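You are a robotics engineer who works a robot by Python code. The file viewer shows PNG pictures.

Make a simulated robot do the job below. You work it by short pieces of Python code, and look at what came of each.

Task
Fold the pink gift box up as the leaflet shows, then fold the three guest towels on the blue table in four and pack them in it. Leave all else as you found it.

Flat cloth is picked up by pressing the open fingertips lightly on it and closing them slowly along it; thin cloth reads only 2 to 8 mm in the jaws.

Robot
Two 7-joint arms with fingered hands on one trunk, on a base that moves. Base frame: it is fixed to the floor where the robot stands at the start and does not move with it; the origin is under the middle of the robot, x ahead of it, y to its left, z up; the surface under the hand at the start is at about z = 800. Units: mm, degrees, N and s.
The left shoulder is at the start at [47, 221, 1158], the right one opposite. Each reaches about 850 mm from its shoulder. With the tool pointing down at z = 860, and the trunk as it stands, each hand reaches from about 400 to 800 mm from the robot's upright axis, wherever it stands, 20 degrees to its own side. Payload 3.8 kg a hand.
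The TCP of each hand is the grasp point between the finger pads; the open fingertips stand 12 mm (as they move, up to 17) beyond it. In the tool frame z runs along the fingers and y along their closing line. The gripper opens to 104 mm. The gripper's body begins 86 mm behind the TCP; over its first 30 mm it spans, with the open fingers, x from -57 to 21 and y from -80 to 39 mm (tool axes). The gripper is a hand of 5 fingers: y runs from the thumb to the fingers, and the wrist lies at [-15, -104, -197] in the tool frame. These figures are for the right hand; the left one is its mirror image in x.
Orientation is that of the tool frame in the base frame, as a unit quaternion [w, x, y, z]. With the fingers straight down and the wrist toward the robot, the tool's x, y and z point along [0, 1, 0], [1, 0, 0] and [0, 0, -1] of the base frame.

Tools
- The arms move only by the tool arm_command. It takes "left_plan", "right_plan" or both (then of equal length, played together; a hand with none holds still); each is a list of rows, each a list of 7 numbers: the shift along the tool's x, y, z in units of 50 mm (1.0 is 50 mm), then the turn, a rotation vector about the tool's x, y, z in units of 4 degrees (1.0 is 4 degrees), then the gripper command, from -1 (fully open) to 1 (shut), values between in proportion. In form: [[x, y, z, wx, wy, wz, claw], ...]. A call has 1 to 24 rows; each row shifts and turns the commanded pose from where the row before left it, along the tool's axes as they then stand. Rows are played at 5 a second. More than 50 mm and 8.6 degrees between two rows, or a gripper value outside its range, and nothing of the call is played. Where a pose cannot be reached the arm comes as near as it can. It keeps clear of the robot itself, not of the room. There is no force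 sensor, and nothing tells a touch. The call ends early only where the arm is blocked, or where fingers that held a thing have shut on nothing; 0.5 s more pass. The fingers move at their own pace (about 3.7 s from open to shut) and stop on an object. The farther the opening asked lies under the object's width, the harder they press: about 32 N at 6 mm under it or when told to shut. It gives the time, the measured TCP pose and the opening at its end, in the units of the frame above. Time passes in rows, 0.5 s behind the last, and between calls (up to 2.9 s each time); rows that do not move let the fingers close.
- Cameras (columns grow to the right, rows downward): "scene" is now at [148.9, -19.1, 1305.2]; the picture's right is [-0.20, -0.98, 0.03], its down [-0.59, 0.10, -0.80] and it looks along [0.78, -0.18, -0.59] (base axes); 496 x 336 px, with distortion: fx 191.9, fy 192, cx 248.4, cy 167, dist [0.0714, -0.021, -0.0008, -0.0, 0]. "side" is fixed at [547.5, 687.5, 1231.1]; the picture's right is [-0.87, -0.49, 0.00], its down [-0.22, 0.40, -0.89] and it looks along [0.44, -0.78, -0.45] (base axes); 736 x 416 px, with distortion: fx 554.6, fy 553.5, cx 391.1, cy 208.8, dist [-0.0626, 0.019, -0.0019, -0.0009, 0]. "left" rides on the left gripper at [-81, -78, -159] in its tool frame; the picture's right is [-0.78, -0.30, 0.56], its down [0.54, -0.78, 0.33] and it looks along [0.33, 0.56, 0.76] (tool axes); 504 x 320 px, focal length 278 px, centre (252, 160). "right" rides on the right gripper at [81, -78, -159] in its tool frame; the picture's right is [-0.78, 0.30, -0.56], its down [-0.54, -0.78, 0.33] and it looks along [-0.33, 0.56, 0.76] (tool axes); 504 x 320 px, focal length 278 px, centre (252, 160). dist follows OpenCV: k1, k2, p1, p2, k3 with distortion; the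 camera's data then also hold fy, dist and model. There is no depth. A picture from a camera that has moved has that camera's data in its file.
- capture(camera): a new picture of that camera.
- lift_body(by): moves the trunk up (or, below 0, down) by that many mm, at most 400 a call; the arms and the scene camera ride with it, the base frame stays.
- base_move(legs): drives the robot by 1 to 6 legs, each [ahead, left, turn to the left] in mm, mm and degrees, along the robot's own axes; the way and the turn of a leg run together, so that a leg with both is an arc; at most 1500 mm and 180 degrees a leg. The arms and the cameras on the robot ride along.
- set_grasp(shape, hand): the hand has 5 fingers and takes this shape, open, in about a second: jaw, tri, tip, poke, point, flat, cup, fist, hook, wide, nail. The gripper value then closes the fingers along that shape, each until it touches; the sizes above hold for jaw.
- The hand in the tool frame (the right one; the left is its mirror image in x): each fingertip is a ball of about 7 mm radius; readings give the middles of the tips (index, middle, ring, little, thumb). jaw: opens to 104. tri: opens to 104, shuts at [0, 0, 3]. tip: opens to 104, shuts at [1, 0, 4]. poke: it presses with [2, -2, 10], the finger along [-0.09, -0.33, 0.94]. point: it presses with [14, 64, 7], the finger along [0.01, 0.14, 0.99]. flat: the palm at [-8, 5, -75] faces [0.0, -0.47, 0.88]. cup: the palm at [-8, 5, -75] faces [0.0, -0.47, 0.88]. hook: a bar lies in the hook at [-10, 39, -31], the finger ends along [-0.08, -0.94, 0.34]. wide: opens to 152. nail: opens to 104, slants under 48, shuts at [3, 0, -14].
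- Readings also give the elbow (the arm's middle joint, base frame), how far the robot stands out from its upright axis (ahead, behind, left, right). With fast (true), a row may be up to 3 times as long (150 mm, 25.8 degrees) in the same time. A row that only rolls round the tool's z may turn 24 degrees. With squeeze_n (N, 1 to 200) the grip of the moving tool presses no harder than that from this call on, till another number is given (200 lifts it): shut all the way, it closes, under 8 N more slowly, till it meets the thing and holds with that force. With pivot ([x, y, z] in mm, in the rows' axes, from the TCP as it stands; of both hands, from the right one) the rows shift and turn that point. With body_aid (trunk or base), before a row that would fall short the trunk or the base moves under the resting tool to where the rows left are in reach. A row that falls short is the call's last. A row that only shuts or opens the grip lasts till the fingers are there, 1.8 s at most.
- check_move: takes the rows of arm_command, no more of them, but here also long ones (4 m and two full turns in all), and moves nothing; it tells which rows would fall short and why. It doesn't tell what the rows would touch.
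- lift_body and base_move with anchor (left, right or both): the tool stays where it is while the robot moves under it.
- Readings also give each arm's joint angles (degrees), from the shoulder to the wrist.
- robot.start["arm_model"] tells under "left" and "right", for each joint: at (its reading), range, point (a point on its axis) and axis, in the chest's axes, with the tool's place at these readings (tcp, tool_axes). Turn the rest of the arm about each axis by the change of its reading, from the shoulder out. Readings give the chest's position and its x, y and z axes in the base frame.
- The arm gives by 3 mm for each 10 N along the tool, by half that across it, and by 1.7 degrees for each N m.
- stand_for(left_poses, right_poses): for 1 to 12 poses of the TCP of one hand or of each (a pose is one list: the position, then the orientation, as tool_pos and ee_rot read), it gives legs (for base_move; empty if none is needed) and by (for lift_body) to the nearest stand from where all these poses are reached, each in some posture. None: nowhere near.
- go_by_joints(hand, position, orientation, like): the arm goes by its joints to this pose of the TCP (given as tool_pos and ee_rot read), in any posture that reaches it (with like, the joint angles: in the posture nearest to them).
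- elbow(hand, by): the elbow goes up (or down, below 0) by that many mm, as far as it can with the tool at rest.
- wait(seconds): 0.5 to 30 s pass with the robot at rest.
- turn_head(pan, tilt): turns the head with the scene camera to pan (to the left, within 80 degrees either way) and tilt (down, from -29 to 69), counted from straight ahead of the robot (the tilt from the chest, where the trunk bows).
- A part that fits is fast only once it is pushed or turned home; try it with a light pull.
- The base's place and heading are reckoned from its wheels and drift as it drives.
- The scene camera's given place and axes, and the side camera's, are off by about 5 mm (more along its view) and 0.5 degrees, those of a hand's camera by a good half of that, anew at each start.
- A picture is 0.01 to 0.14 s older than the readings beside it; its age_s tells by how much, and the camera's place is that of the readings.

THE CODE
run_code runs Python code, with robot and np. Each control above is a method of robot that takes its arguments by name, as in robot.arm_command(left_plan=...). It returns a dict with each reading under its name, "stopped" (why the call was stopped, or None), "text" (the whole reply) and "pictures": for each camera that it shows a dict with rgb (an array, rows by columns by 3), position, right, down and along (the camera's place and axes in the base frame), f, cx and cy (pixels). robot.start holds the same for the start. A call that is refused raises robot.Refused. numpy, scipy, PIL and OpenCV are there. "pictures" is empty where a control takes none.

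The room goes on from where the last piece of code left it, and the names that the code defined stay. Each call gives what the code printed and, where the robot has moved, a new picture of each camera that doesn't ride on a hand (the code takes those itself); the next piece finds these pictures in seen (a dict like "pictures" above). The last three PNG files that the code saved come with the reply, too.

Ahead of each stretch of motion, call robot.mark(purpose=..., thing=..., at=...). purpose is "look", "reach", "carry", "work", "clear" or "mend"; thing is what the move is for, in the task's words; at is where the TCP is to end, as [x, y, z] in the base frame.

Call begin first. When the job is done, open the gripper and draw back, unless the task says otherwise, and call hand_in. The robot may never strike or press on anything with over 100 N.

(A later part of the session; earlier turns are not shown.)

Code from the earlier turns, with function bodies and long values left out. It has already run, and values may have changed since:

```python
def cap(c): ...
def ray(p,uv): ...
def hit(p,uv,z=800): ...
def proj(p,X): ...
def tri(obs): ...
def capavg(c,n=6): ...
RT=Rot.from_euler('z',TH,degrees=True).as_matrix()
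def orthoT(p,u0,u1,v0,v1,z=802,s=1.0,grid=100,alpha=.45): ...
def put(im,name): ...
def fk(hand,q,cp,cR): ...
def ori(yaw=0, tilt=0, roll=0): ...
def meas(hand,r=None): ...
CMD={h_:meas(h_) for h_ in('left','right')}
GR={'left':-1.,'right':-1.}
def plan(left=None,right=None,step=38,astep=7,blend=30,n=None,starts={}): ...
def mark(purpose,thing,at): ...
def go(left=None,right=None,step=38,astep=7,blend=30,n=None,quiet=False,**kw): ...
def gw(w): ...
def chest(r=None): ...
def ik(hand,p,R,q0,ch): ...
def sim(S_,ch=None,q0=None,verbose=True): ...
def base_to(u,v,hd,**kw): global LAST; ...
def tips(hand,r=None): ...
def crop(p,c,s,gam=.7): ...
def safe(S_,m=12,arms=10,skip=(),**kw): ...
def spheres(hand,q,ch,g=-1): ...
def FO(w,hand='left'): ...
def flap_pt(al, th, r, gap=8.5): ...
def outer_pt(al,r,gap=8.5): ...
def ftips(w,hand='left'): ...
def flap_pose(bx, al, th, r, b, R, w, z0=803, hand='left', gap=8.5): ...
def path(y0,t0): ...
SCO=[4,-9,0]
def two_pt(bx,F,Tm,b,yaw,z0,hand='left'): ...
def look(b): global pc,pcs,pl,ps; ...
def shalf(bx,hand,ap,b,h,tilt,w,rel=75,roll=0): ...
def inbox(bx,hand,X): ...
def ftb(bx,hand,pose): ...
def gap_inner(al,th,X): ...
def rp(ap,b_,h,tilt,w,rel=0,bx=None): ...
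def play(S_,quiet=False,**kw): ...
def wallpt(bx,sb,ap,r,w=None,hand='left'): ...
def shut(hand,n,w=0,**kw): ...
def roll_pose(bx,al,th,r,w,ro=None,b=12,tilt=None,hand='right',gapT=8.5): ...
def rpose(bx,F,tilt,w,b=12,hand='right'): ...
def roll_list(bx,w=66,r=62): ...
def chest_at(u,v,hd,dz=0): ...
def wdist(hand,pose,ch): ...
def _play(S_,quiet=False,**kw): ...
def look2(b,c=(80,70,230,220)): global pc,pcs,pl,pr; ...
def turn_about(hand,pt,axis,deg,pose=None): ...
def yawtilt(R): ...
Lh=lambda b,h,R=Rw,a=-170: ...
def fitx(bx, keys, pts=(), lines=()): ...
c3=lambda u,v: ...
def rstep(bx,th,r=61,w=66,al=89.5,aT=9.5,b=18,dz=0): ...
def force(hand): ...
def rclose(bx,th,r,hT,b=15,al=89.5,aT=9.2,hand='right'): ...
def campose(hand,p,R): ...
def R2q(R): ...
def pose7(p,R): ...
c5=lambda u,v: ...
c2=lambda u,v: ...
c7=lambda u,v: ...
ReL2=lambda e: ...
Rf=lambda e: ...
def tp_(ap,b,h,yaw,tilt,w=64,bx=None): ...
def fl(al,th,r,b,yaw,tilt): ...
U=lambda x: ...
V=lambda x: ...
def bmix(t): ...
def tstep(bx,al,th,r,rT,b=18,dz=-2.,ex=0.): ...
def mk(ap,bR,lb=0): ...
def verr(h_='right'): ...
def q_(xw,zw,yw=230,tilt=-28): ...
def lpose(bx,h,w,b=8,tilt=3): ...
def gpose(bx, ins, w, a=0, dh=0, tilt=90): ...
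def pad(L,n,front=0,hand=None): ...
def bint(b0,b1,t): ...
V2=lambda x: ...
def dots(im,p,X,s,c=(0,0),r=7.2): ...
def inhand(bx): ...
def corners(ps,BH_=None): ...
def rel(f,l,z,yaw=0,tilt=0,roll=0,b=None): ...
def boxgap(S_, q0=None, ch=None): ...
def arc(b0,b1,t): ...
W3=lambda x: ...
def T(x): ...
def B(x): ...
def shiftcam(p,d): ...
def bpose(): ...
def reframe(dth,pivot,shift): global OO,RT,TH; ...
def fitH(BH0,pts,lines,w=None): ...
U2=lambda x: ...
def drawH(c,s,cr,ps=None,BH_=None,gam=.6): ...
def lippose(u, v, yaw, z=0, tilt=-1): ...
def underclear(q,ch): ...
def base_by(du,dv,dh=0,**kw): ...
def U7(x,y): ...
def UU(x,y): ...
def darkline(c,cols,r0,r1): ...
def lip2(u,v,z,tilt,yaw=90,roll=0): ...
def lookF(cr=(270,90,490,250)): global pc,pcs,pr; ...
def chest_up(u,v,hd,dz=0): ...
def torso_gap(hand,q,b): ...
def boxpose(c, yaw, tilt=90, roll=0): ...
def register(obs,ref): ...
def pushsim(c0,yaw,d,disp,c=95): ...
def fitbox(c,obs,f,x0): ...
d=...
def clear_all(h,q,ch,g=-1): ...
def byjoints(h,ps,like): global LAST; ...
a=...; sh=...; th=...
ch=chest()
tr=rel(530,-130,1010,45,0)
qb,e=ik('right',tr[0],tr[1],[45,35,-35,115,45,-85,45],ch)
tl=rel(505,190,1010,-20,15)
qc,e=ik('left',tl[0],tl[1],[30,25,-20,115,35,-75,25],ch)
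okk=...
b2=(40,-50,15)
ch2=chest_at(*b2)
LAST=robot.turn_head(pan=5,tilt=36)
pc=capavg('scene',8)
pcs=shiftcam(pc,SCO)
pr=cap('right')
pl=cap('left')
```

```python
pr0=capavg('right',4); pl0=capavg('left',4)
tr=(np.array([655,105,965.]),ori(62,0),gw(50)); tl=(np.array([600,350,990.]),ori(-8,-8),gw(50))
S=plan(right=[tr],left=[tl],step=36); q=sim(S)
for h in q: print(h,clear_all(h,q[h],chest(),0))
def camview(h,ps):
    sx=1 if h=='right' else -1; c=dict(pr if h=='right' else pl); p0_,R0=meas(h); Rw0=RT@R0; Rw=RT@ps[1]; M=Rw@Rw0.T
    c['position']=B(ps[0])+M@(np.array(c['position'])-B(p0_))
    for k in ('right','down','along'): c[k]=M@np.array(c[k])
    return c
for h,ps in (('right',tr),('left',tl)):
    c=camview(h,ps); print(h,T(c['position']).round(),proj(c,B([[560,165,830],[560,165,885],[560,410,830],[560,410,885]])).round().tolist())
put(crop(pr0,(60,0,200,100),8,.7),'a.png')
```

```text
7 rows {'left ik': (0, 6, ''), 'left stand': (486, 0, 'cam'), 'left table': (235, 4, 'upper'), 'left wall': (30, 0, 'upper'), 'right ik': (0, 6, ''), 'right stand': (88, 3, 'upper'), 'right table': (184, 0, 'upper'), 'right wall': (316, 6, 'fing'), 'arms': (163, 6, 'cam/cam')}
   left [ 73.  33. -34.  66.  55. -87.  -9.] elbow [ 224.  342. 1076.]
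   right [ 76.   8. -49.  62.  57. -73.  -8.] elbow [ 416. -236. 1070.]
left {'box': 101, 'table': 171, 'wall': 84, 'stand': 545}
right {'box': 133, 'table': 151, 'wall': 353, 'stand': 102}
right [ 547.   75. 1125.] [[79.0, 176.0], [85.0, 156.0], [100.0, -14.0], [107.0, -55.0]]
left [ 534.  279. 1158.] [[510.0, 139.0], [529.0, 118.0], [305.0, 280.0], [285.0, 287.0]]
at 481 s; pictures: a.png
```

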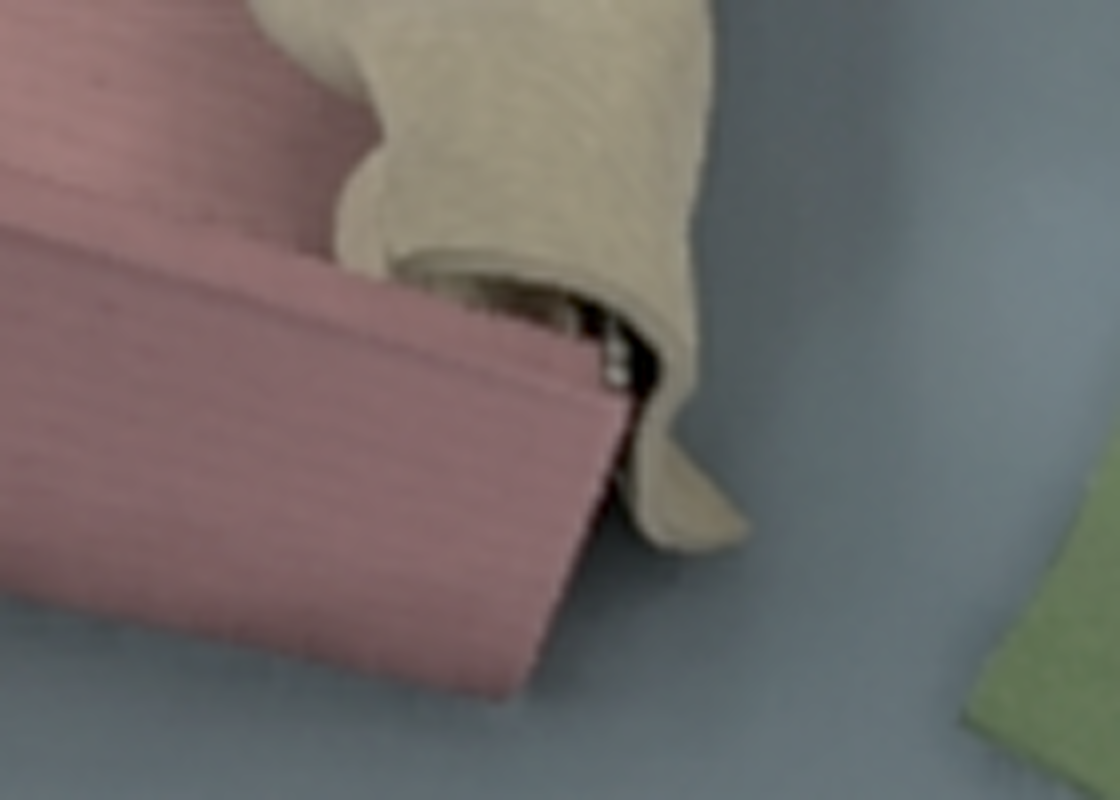

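```python
tr=(np.array([698,140,955.]),ori(68,18),gw(60)); tl=(np.array([585,400,975.]),ori(-12,0),gw(60))
S=plan(right=[tr],left=[tl],step=36); q=sim(S)
for h in q: print(h,clear_all(h,q[h],chest(),0))
for h,ps in (('right',tr),('left',tl)):
    c=camview(h,ps); print(h,T(c['position']).round(),proj(c,B([[560,165,810],[560,165,885],[560,410,810],[560,410,885]])).round().tolist())
mark('reach','beige towel',tl[0])
safe(S,m=5)
pr=capavg('right',4); pl=capavg('left',4); pc=capavg('scene',6); pcs=shiftcam(pc,SCO)
put(crop(pr,(0,0,504,320),3,.7),'a.png'); put(crop(pl,(0,0,504,320),3,.7),'b.png')
```

```text
8 rows {'left ik': (0, 7, ''), 'left stand': (491, 0, 'cam'), 'left table': (240, 7, 'knuck'), 'left wall': (-15, 7, 'j6'), 'right ik': (0, 7, ''), 'right stand': (84, 3, 'fore'), 'right table': (174, 3, 'upper'), 'right wall': (286, 7, 'fing'), 'arms': (211, 7, 'fing/fing')}
   left [ 65.  40. -27.  69.  62. -79. -20.] elbow [ 186.  366. 1057.]
   right [ 72.   6. -43.  53.  65. -54. -29.] elbow [ 407. -226. 1051.]
left {'box': 79, 'table': 161, 'wall': 23, 'stand': 606}
right {'box': 147, 'table': 133, 'wall': 328, 'stand': 104}
right [ 577.   57. 1083.] [[-25.0, 244.0], [-16.0, 194.0], [52.0, 54.0], [67.0, 2.0]]
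left [ 492.  338. 1134.] [[551.0, 99.0], [579.0, 46.0], [343.0, 263.0], [317.0, 259.0]]
8 rows {'left ik': (0, 7, ''), 'left stand': (491, 0, 'cam'), 'left table': (240, 7, 'knuck'), 'left wall': (-15, 7, 'j6'), 'right ik': (0, 7, ''), 'right stand': (84, 3, 'fore'), 'right table': (174, 3, 'upper'), 'right wall': (286, 7, 'fing'), 'arms': (211, 7, 'fing/fing')}
   left [ 65.  40. -27.  69.  62. -79. -20.] elbow [ 186.  366. 1057.]
   right [ 72.   6. -43.  53.  65. -54. -29.] elbow [ 407. -226. 1051.]

Traceback (most recent call last):
  File "code259", line 8, in <module>
    safe(S,m=5)
    ~~~~^^^^^^^
  File "code37", line 16, in safe
    if bad: print(t); raise RuntimeError('clearance '+str(bad))
                      ^^^^^^^^^^^^^^^^^^^^^^^^^^^^^^^^^^^^^^^^^
RuntimeError: clearance {'left wall': (-15, 7, 'j6')}
at 481 s; pictures: none, as the robot has not moved
```

```python
for tr in [(np.array([690,130,965.]),ori(62,0),gw(60)),(np.array([690,150,965.]),ori(75,5),gw(60)),(np.array([680,170,965.]),ori(80,0),gw(60)),(np.array([675,170,975.]),ori(85,5),gw(60))]:
    c=camview('right',tr); q,e=ik('right',tr[0],tr[1],LAST['right_joint angles'],chest()); print(T(c['position']).round(),proj(c,B([[575,175,803],[560,165,885],[560,410,803],[560,410,885]])).round().tolist(),q.round(),round(e,1))
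tl=(np.array([580,382,975.]),ori(-8,0),gw(60)); c=camview('left',tl); print(proj(c,B([[545,410,895],[510,400,880],[470,320,830]])).round().tolist())
```

```text
[ 582.  100. 1125.] [[50.0, 197.0], [22.0, 184.0], [62.0, 6.0], [65.0, -57.0]] [ 84.  -2. -49.  39.  59. -67. -18.] 0.0
[ 588.   84. 1117.] [[52.0, 205.0], [29.0, 179.0], [109.0, 39.0], [125.0, -12.0]] [ 88.  -7. -45.  23.  69. -64. -41.] 0.2
[ 587.  108. 1125.] [[70.0, 206.0], [47.0, 188.0], [140.0, 41.0], [158.0, -6.0]] [ 92. -13. -49.  15.  73. -65. -45.] 12.8
[ 586.   87. 1127.] [[70.0, 214.0], [54.0, 190.0], [149.0, 66.0], [170.0, 25.0]] [ 94. -14. -43.   8.  77. -66. -57.] 8.1
[[300.0, 281.0], [339.0, 315.0], [471.0, 311.0]]
at 481 s; pictures: none, as the robot has not moved
```

```python
def safe2(S_,m=20,skip=(),ch=None,**kw):
    ch=ch or chest(); q={h:np.array(LAST[h+'_joint angles'],float) for h in('left','right')}; g=dict(GR); worst={}
    for i in range(len(next(iter(S_.values())))):
        sp={}
        for h in q:
            if h in S_:
                q[h],e=ik(h,S_[h][i][0],S_[h][i][1],q[h],ch); g[h]=S_[h][i][2]; worst[h+' ik']=min(worst.get(h+' ik',0),-round(e))
                for k,v in clear_all(h,q[h],ch,g[h]).items():
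                    if k!='table': worst[h+' '+k]=min(worst.get(h+' '+k,1e9),v)
            sp[h]=spheres(h,q[h],ch,g[h])[0]
        A,Bq=sp['left'],sp['right']; worst['arms']=min(worst.get('arms',1e9),round((np.linalg.norm(A[:,None,:3]-Bq[None,:,:3],axis=2)-A[:,None,3]-Bq[None,:,3]).min()))
    bad={k:v for k,v in worst.items() if k.split()[-1] not in skip and v<(-2 if 'ik' in k else 10 if k=='arms' or 'box' in k else m)}
    print(len(next(iter(S_.values()))),'rows',{k:v for k,v in worst.items() if v<60 and 'ik' not in k},{h:q[h].round().astype(int).tolist() for h in S_})
    if bad: raise RuntimeError('clearance '+str(bad))
    if kw.pop('dry',False): return q
    return play(S_,**kw)
tr=(np.array([678,140,965.]),ori(72,4),gw(60)); tl=(np.array([568,382,980.]),ori(-8,0),gw(60))
S=plan(right=[tr],left=[tl],step=36)
mark('reach','beige towel',tl[0])
safe2(S)
pr=capavg('right',4); pl=capavg('left',4); pc=capavg('scene',6); pcs=shiftcam(pc,SCO)
put(crop(pr,(0,0,504,320),3,.7),'a.png'); put(crop(pl,(0,0,504,320),3,.7),'b.png')
```

```text
8 rows {'left wall': 48} {'left': [61, 43, -26, 79, 60, -80, -10], 'right': [82, -1, -47, 41, 65, -67, -29]}
left tcp [568.3 382.2 979.5] err [ 0.3  0.2 -0.5] 0.3 w 59.5 elb [ 168.  372. 1046.] q [61, 43, -26, 79, 60, -80, -10]
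right tcp [677.1 140.2 965. ] err [-0.9  0.2  0. ] 0.2 w 57.1 elb [ 411. -190. 1098.] q [81, -1, -46, 41, 64, -67, -29]
at 483 s; pictures: scene, side, a.png, b.png
```

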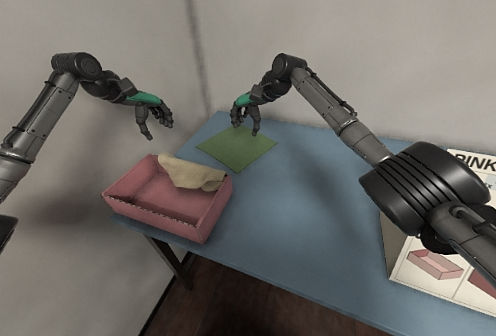

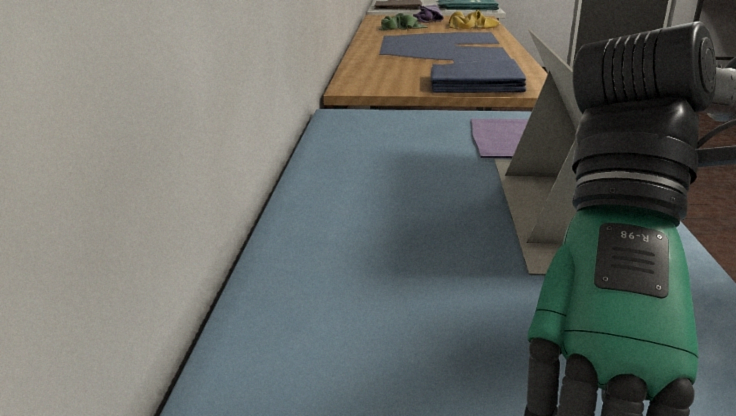

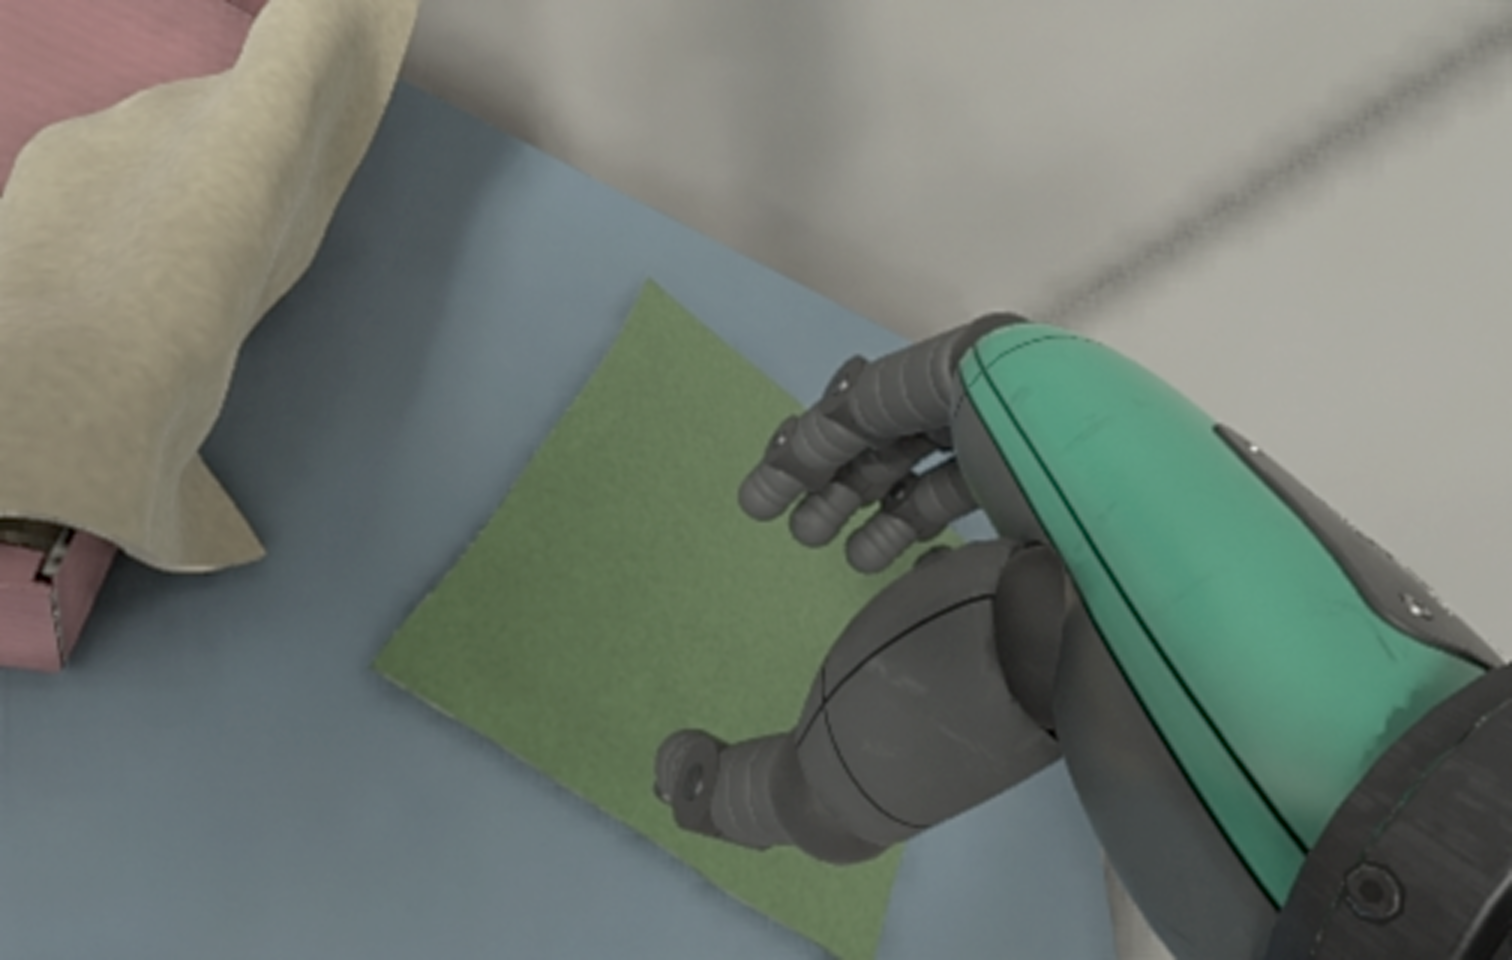

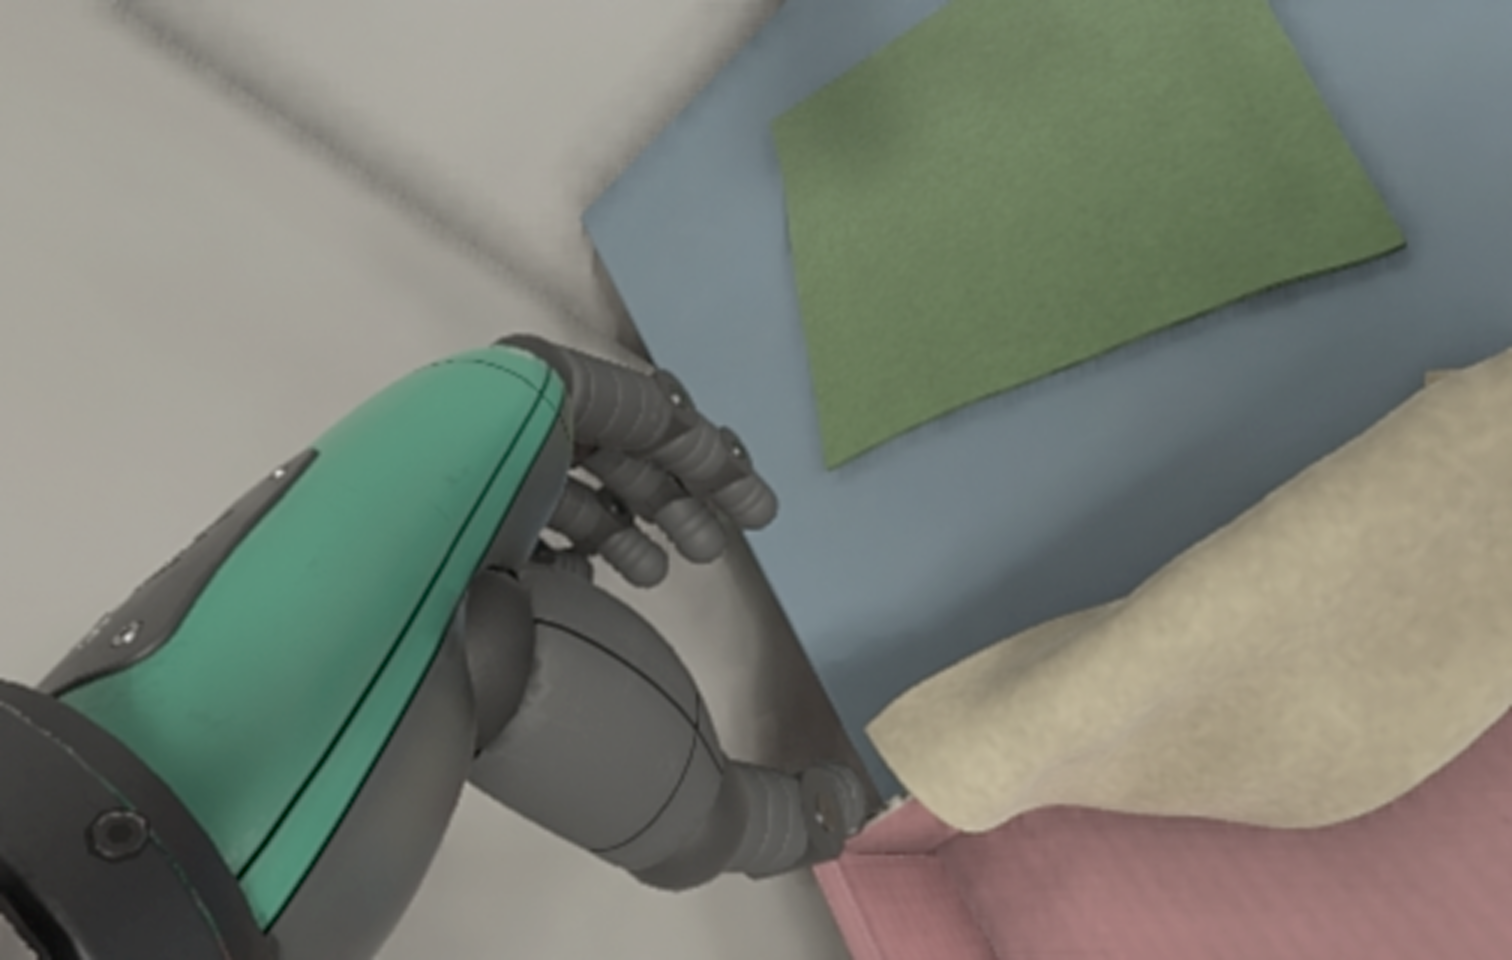

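```python
def Us(x,y,s,o=(0,0)): return (np.array([x,y])+.5)/s-.5+o
X,e=tri([(pr,Us(265,552,3)),(pl,Us(1425,372,3)),(pr0,Us(750,530,8,(60,0)))]); print('right corner',T(X).round(1),e)
X,e=tri([(pr,Us(265,552,3)),(pr0,Us(750,530,8,(60,0)))]); print('right corner R only',T(X).round(1),e, T(hit(pr,Us(265,552,3),804)).round(1))
for nm,a,b in (('green near right',(372,666),(1405,243)),('green near left',(650,279),(828,467))):
    X,e=tri([(pr,Us(*a,3)),(pl,Us(*b,3))]); print(nm,T(X).round(1),e,T(hit(pr,Us(*a,3),804)).round(1),T(hit(pl,Us(*b,3),807)).round(1))
print('box far right top/bot (R)',T(hit(pr,Us(50,585,3),886)).round(1),T(hit(pr,Us(63,667,3),801)).round(1))
print('box far left top (L)',T(hit(pl,Us(815,865,3),889)).round(1),T(hit(pl,Us(905,797,3),889)).round(1))
for z in (880,890,900,910): print(z,'left corner',T(hit(pl,Us(868,727,3),z)).round(1),T(hit(pl,Us(970,831,3),z)).round(1))
put(crop(pcs,(135,140,245,205),12),'a.png')
put(np.hstack([orthoT(pr,440,700,100,460,804,2.2,50),orthoT(pl,440,700,100,460,892,2.2,50)]),'b.png')
```

```text
right corner [585.6 194.5 804.7] [0.6, 1.7, 1.1]
right corner R only [586.3 194.2 805.7] [0.2, 0.2] [586.3 194.9 804. ]
green near right [627.5 161.9 802.6] [1.2, 1.2] [628.4 162.  804. ] [624.5 163.6 807. ]
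green near left [721.2 388.3 802.4] [1.6, 1.6] [722. 388. 804.] [716.  386.8 807. ]
box far right top/bot (R) [544.6 147.8 886. ] [544.9 148.5 801. ]
box far left top (L) [545.1 443.1 889. ] [546.1 405.9 889. ]
880 left corner [573.4 408.6 880. ] [530.  396.5 880. ]
890 left corner [569.8 404.9 890. ] [528.1 393.3 890. ]
900 left corner [566.2 401.3 900. ] [526.1 390.2 900. ]
910 left corner [562.6 397.7 910. ] [524.2 387.  910. ]
at 483 s; pictures: a.png, b.png
```

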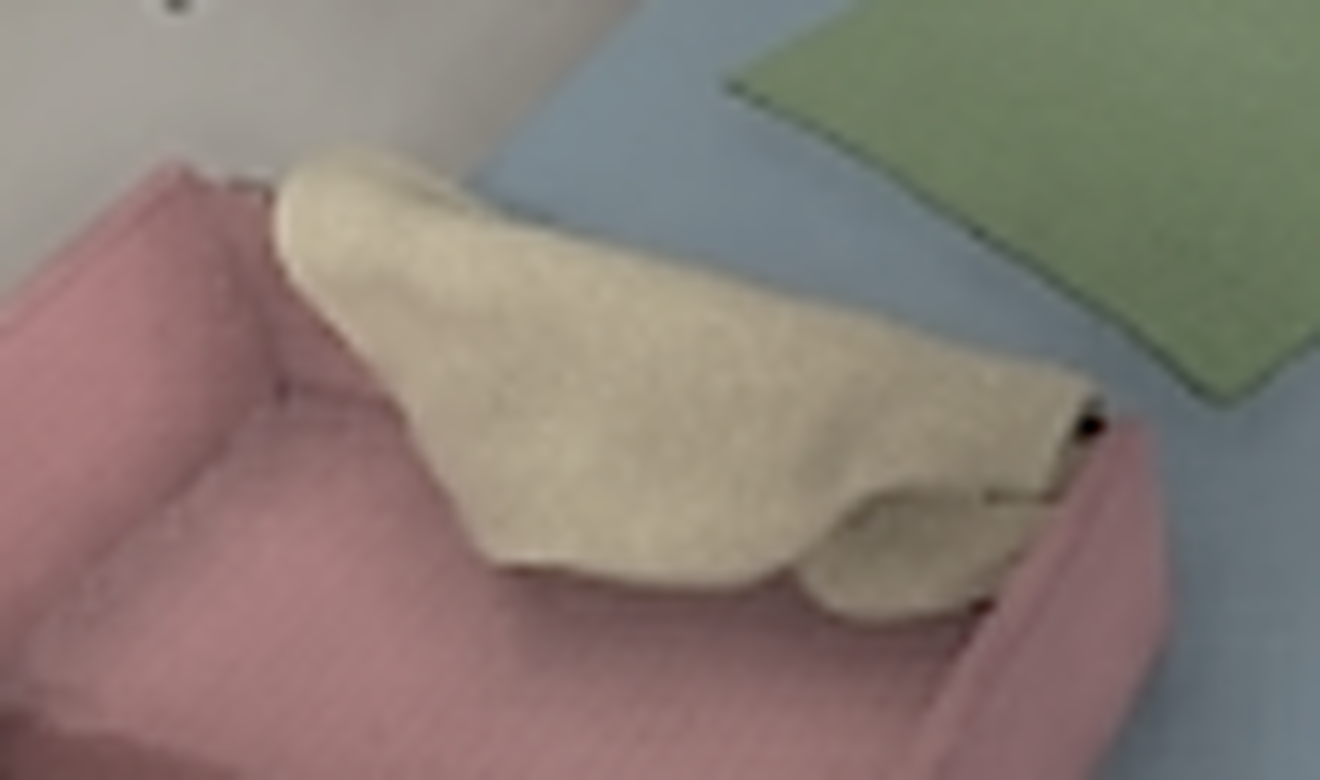

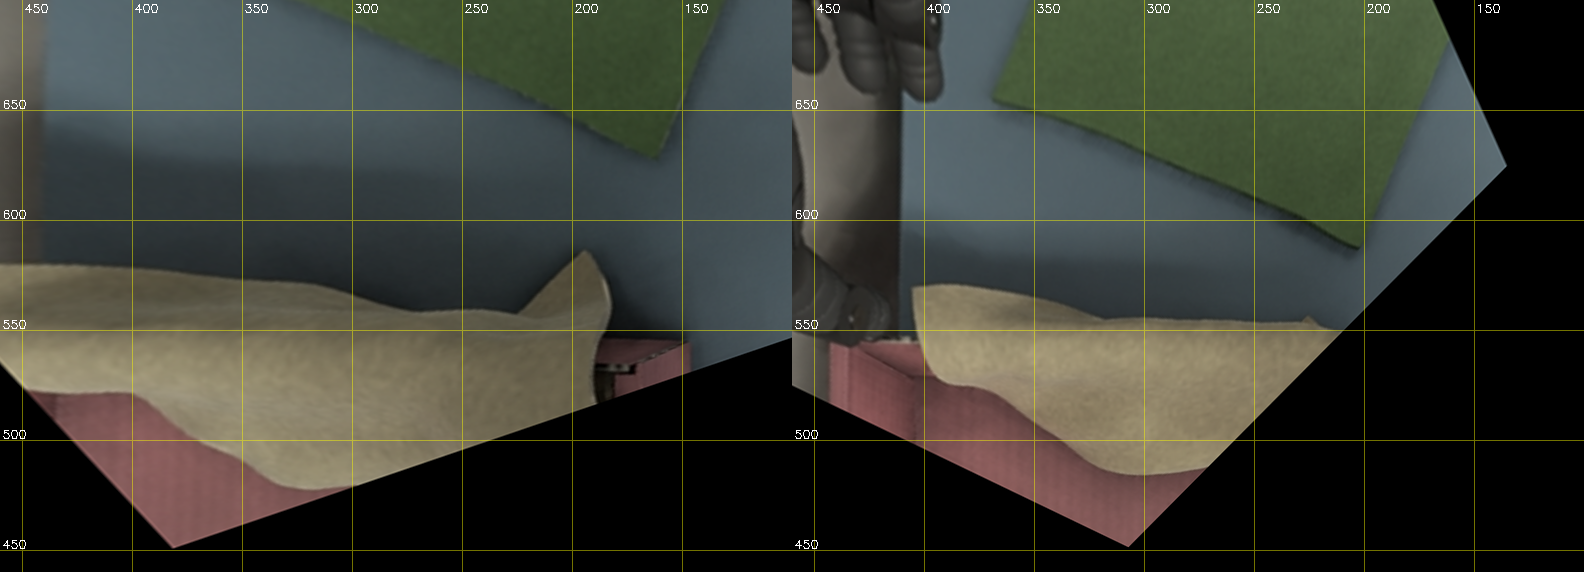

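```python
gR=(np.array([574,196,811.5]),ori(92,0,8),gw(50)); gL=(np.array([544,381,899.5]),ori(-8,-4),gw(56))
hR=(gR[0]+[8,0,28],gR[1],gR[2]); hL=(gL[0]+[0,0,25],gL[1],gL[2])
S=plan(right=[(np.array([615,185,915.]),ori(88,0,6),gw(50)),hR],left=[hL],step=32)
q=safe2(S,skip=('box',),dry=True)
X,nm=spheres('right',ik('right',gR[0],gR[1],q['right'],chest())[0],chest(),0); d=np.linalg.norm(np.maximum(0,np.abs(X[:,:3]-[451.5,296,843])-[93.5,149,43]),axis=1)-X[:,3]; print([(nm[i],round(d[i])) for i in d.argsort()[:5]])
mark('reach','beige towel',gR[0])
safe2(S,skip=('box',))
pr=capavg('right',3); pl=capavg('left',3)
print(tips('right'),tips('left'))
put(crop(pr,(0,0,504,320),3,.6),'a.png'); put(crop(pl,(0,0,504,320),3,.7),'b.png')
```

```text
7 rows {'left box': 31, 'left wall': 48, 'right box': 17} {'left': [53, 45, -26, 82, 60, -78, -9], 'right': [80, -19, -45, 11, 74, -66, -58]}
Traceback (most recent call last):
  File "code263", line 5, in <module>
    q=safe2(S,skip=('box',),dry=True)
  File "code261", line 15, in safe2
    if bad: raise RuntimeError('clearance '+str(bad))
            ^^^^^^^^^^^^^^^^^^^^^^^^^^^^^^^^^^^^^^^^^
RuntimeError: clearance {'right ik': -5}
at 483 s; pictures: none, as the robot has not moved
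```

```python
b3=(85,-65,19); ch3=chest_at(*b3)
for h,ps in (('right',gR),('left',gL),('right',CMD['right']),('left',CMD['left'])):
    q,e=ik(h,ps[0],ps[1],LAST[h+'_joint angles'],ch3); print(h,q.round(),round(e,1),clear_all(h,q,ch3,0))
```

```text
right [ 60.   4. -51.  60.  67. -69. -34.] 0.0 {'box': 11, 'table': -4, 'wall': 258, 'stand': 86}
left [ 46.  46. -27.  93.  59. -77.  -5.] 0.3 {'box': 6, 'table': 83, 'wall': 51, 'stand': 577}
right [ 70.  16. -46.  74.  61. -73. -13.] 0.2 {'box': 140, 'table': 151, 'wall': 319, 'stand': 47}
left [ 56.  44. -26.  91.  61. -82.  -5.] 0.1 {'box': 84, 'table': 166, 'wall': 48, 'stand': 585}
at 483 s; pictures: none, as the robot has not moved
```

```python
mark('reach','beige towel',gR[0])
base_to(68,-62,17.5,anchor='both')
S=plan(right=[(np.array([615,185,915.]),ori(88,0,6),gw(50)),hR],left=[hL],step=32)
safe2(S,skip=('box',))
pr=capavg('right',3); pl=capavg('left',3)
print(tips('right'),tips('left'))
put(crop(pr,(0,0,504,320),3,.6),'a.png'); put(crop(pl,(0,0,504,320),3,.7),'b.png')
```

```text
leg [37.5 12.1] 2.7
base [ 73.2 -63.9   0. ] 17.3 None [700.0, 360.0, 490.0, 350.0]
left tcp [568.6 381.4 980.1] err [0. 0. 0.] 0.0 w 59.5 elb [ 171.  399. 1034.] q [57, 43, -26, 89, 60, -82, -5]
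right tcp [677.9 139.1 965.7] err [0. 0. 0.] 0.0 w 61.2 elb [ 454. -218. 1054.] q [72, 12, -46, 67, 61, -72, -17]
7 rows {'left box': 31, 'left wall': 49, 'right box': 19} {'left': [50, 46, -26, 91, 59, -80, -5], 'right': [65, 1, -50, 53, 70, -71, -38]}
left tcp [544.2 381.4 923.8] err [ 0.2  0.4 -0.7] 0.2 w 56.2 elb [ 147.  401. 1018.] q [50, 46, -26, 91, 59, -80, -5]
right tcp [582.  197.2 839.2] err [ 0.   1.2 -0.3] 0.2 w 49.9 elb [ 422. -163. 1018.] q [65, 0, -49, 53, 69, -71, -38]
[[575.  229.2 835.3]
 [590.9 230.7 833.8]
 [608.9 231.  835.6]
 [625.1 233.7 845.2]
 [582.4 164.5 836.8]] [[577.1 369.5 917.2]
 [579.5 387.2 917.2]
 [584.  404.2 921. ]
 [588.6 419.1 932.7]
 [508.8 386.3 923.8]]
at 486 s; pictures: scene, side, a.png, b.png
```

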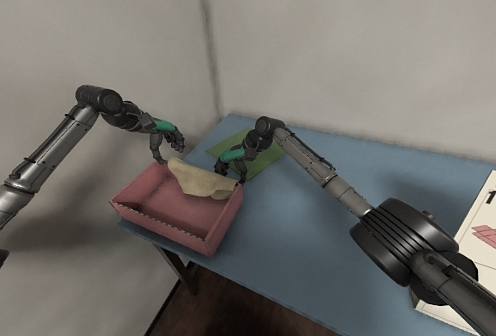

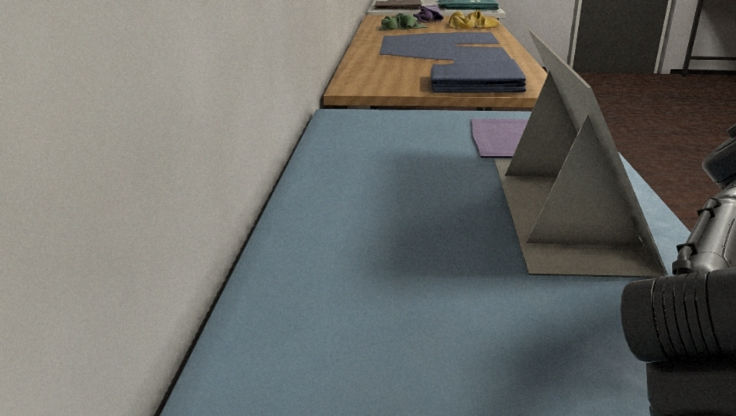

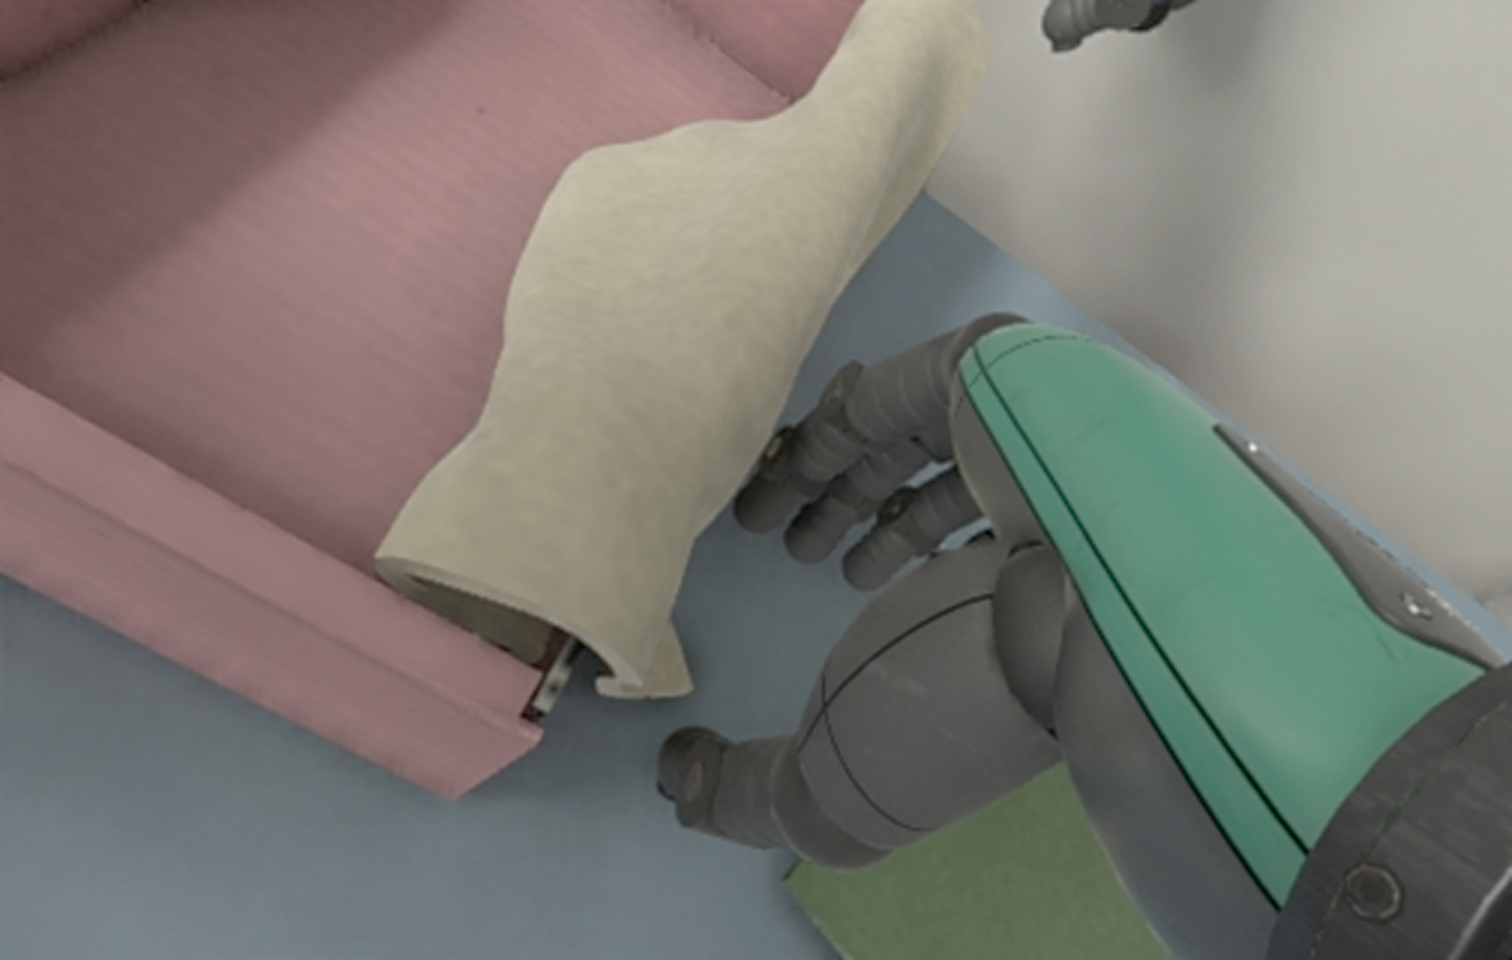

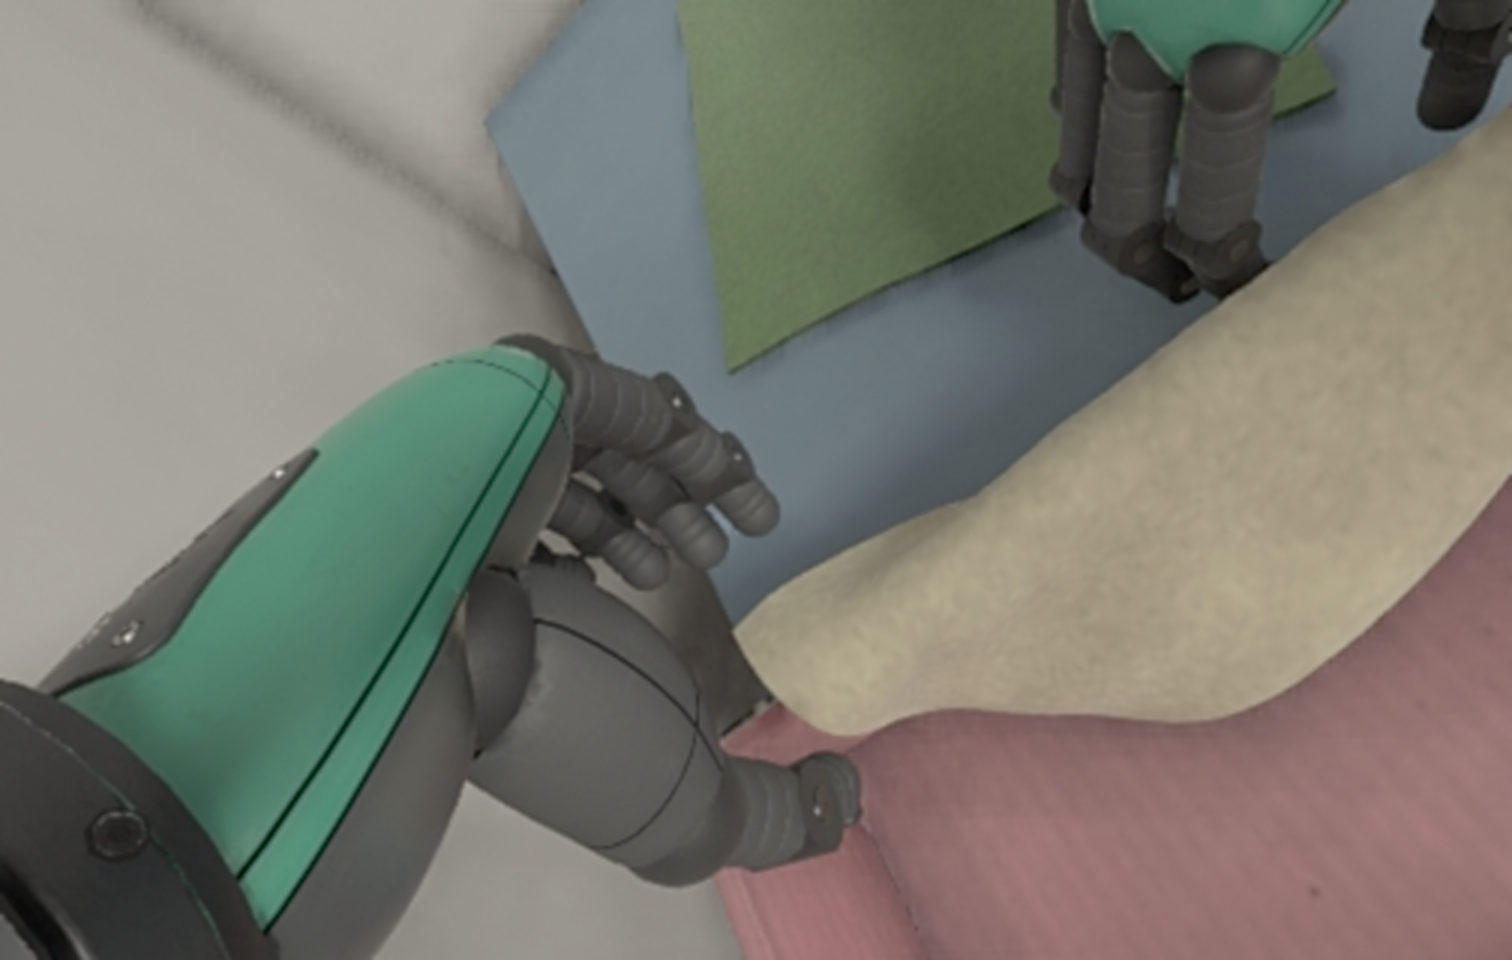

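```python
print('R corner',T(hit(pr,Us(692,690,3),804)).round(1),T(hit(pr,Us(605,695,3),806)).round(1),'box',T(hit(pr,Us(452,798,3),801)).round(1),T(hit(pr,Us(541,738,3),886)).round(1),'green',T(hit(pr,Us(786,877,3),804)).round(1))
X,e=tri([(pl,Us(733,630,3)),(pr,Us(990,35,3))]); print(T(X).round(1),e)
print('rim L',T(hit(pl,Us(725,738,3),889)).round(1),T(hit(pl,Us(775,700,3),889)).round(1),'green',T(hit(pl,Us(731,373,3),806)).round(1))
for z in (880,890,900): print(z,T(hit(pl,Us(733,630,3),z)).round(1),T(hit(pl,Us(845,735,3),z)).round(1))
# arch at the right end, in the plane v=165
def hitv(c,uv,v):
    d=ray(c,uv)[0]@RT; o=T(c['position']); return (o+d*(v-o[1])/d[1]).round(1)
print([hitv(pr,Us(*a,3),163).tolist() for a in ((380,560),(470,580),(560,615),(620,655),(642,682))])
print('left index seen by right cam',proj(pr,B(tips('left')[0]))*3)
```

```text
R corner [586.  193.9 804. ] [565.2 181.6 806. ] box [544.7 147.  801. ] [544.6 146.7 886. ] green [627.1 162.6 804. ]
[573.  409.2 882.3] [0.8, 0.8]
rim L [544.7 423.1 889. ] [544.4 404.3 889. ] green [711.2 386.7 806. ]
880 [573.2 410.  880. ] [528.2 395.2 880. ]
890 [568.1 405.3 890. ] [525.3 391.2 890. ]
900 [563.  400.6 900. ] [522.4 387.2 900. ]
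[[511.2, 163.0, 872.8], [524.7, 163.0, 883.7], [538.6, 163.0, 888.5], [549.8, 163.0, 885.6], [556.1, 163.0, 879.5]]
left index seen by right cam [1059.97610068    2.63730236]
at 486 s; pictures: none, as the robot has not moved
```

```python
gR=(np.array([573,195,811.5]),ori(92,0,8),gw(50)); gL=(np.array([543.5,383,898.5]),ori(-8,-4),gw(56))
go(right=[gR],left=[gL],step=10)
print(tips('right'),tips('left'))
prA=cap('right'); plA=cap('left')
play({'right':[(gR[0],gR[1],1.)]*2,'left':[(gL[0],gL[1],1.)]*2},squeeze_n=15)
print(tips('right'),tips('left'))
pr=capavg('right',3); pl=capavg('left',3)
put(np.hstack([crop(prA,(140,120,340,300),4,.6),crop(pr,(140,120,340,300),4,.6)]),'a.png'); put(np.hstack([crop(plA,(170,120,370,300),4,.7),crop(pl,(170,120,370,300),4,.7)]),'b.png')
```

```text
left tcp [544.1 382.6 898.1] err [ 0.6 -0.4 -0.4] 0.3 w 56.2 elb [ 142.  398. 1010.] q [47, 45, -26, 90, 59, -77, -6]
right tcp [573.8 195.9 813.1] err [0.8 0.9 1.6] 0.4 w 50.1 elb [ 415. -167. 1004.] q [62, 1, -50, 53, 68, -69, -39]
[[566.8 227.9 809.3]
 [582.2 227.8 808.4]
 [600.7 229.7 809.7]
 [616.9 232.3 819.2]
 [574.2 163.2 810.6]] [[576.9 370.6 891.5]
 [579.4 388.3 891.4]
 [583.9 405.3 895.2]
 [588.3 420.1 907.4]
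 [508.7 387.6 898.1]]
left tcp [543.7 382.6 899.7] err [ 0.2 -0.4  1.2] 0.2 w 0.0 elb [ 142.  398. 1010.] q [47, 45, -26, 90, 59, -77, -6]
right tcp [572.8 195.8 812.7] err [-0.2  0.8  1.2] 0.3 w 0.0 elb [ 415. -166. 1004.] q [62, 0, -50, 53, 68, -69, -39]
[[568.4 201.7 808.6]
 [583.2 197.1 807.7]
 [600.9 196.4 809. ]
 [617.  198.9 819. ]
 [574.1 188.9 809.5]] [[547.1 380.8 894.9]
 [548.  392.7 894.5]
 [546.8 409.5 899.6]
 [552.3 424.4 911.8]
 [531.4 385.6 897.1]]
at 490 s; pictures: scene, side, a.png, b.png
```

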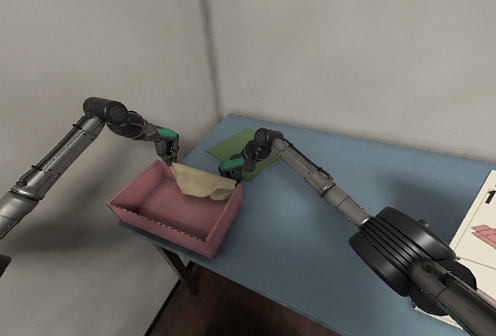

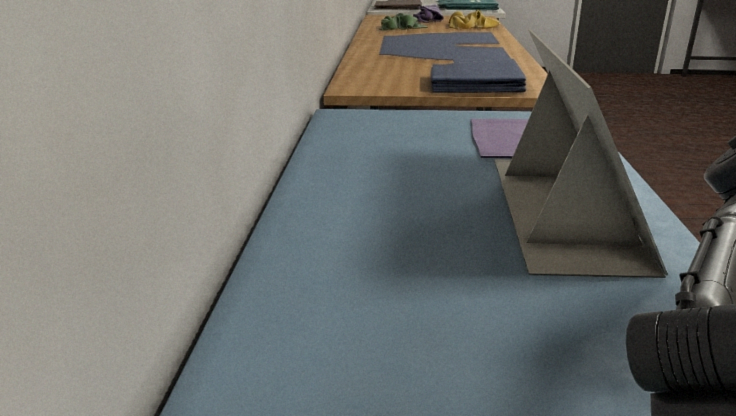

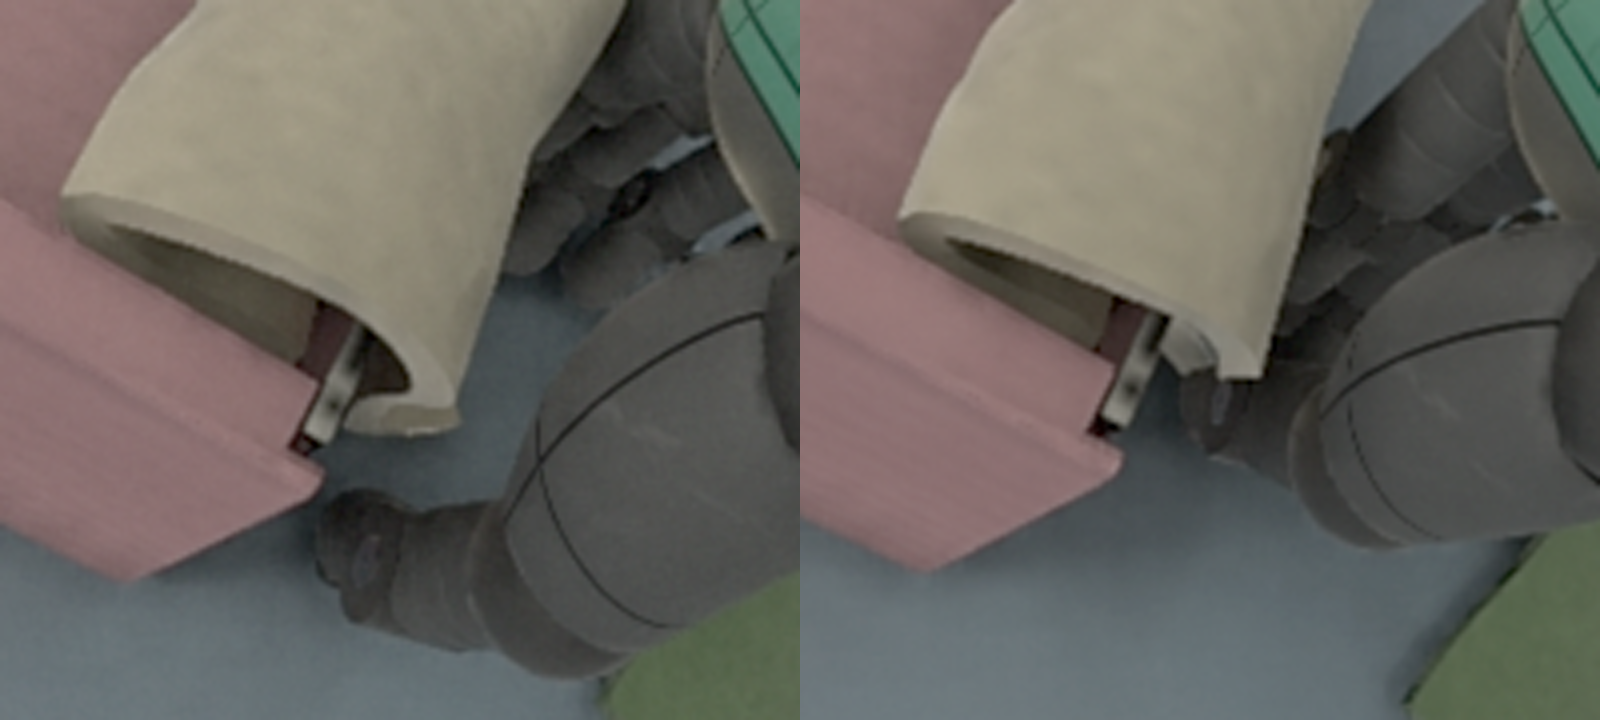

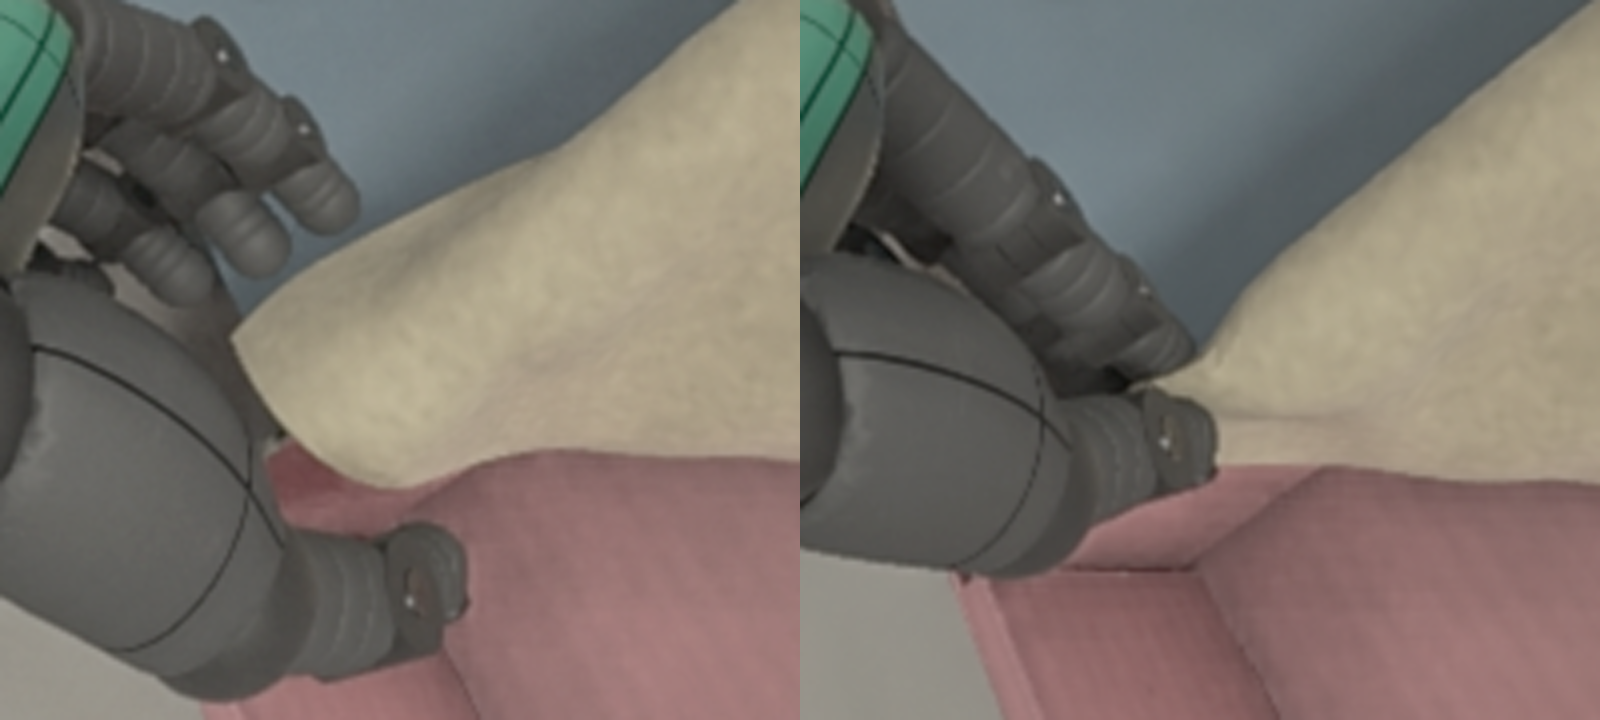

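```python
mark('carry','beige towel',gR[0]+[15,0,45])
_play(plan(right=[(gR[0]+[5,0,15],),(gR[0]+[18,0,48],)],left=[(gL[0]+[0,0,22],)],step=12),squeeze_n=15)
print(LAST['right_fingertips'],LAST['left_fingertips'])
pr=capavg('right',3); pl=capavg('left',3)
put(crop(pr,(0,0,504,320),3,.6),'a.png'); put(crop(pl,(0,0,504,320),3,.7),'b.png')
```

```text
left tcp [543.5 383.3 920. ] err [ 0.   0.3 -0.5] 0.2 w 0.0 elb [ 146.  401. 1017.] q [49, 46, -26, 91, 59, -79, -5]
right tcp [591.3 195.7 859.6] err [0.3 0.7 0.1] 0.3 w 0.0 elb [ 426. -161. 1028.] q [67, 0, -48, 52, 69, -73, -38]
[[5.9, 3.5, 3.7], [-10.8, 2.3, 4.7], [-28.3, -0.3, -0.2], [-42.9, 1.7, -12.4], [-2.3, -5.6, 2.2]] [[-1.3, 3.9, 4.5], [9.7, 1.7, 5.0], [27.0, -0.7, 0.1], [42.5, 1.7, -12.3], [1.2, -12.4, 3.5]]
at 492 s; pictures: scene, side, a.png, b.png
```

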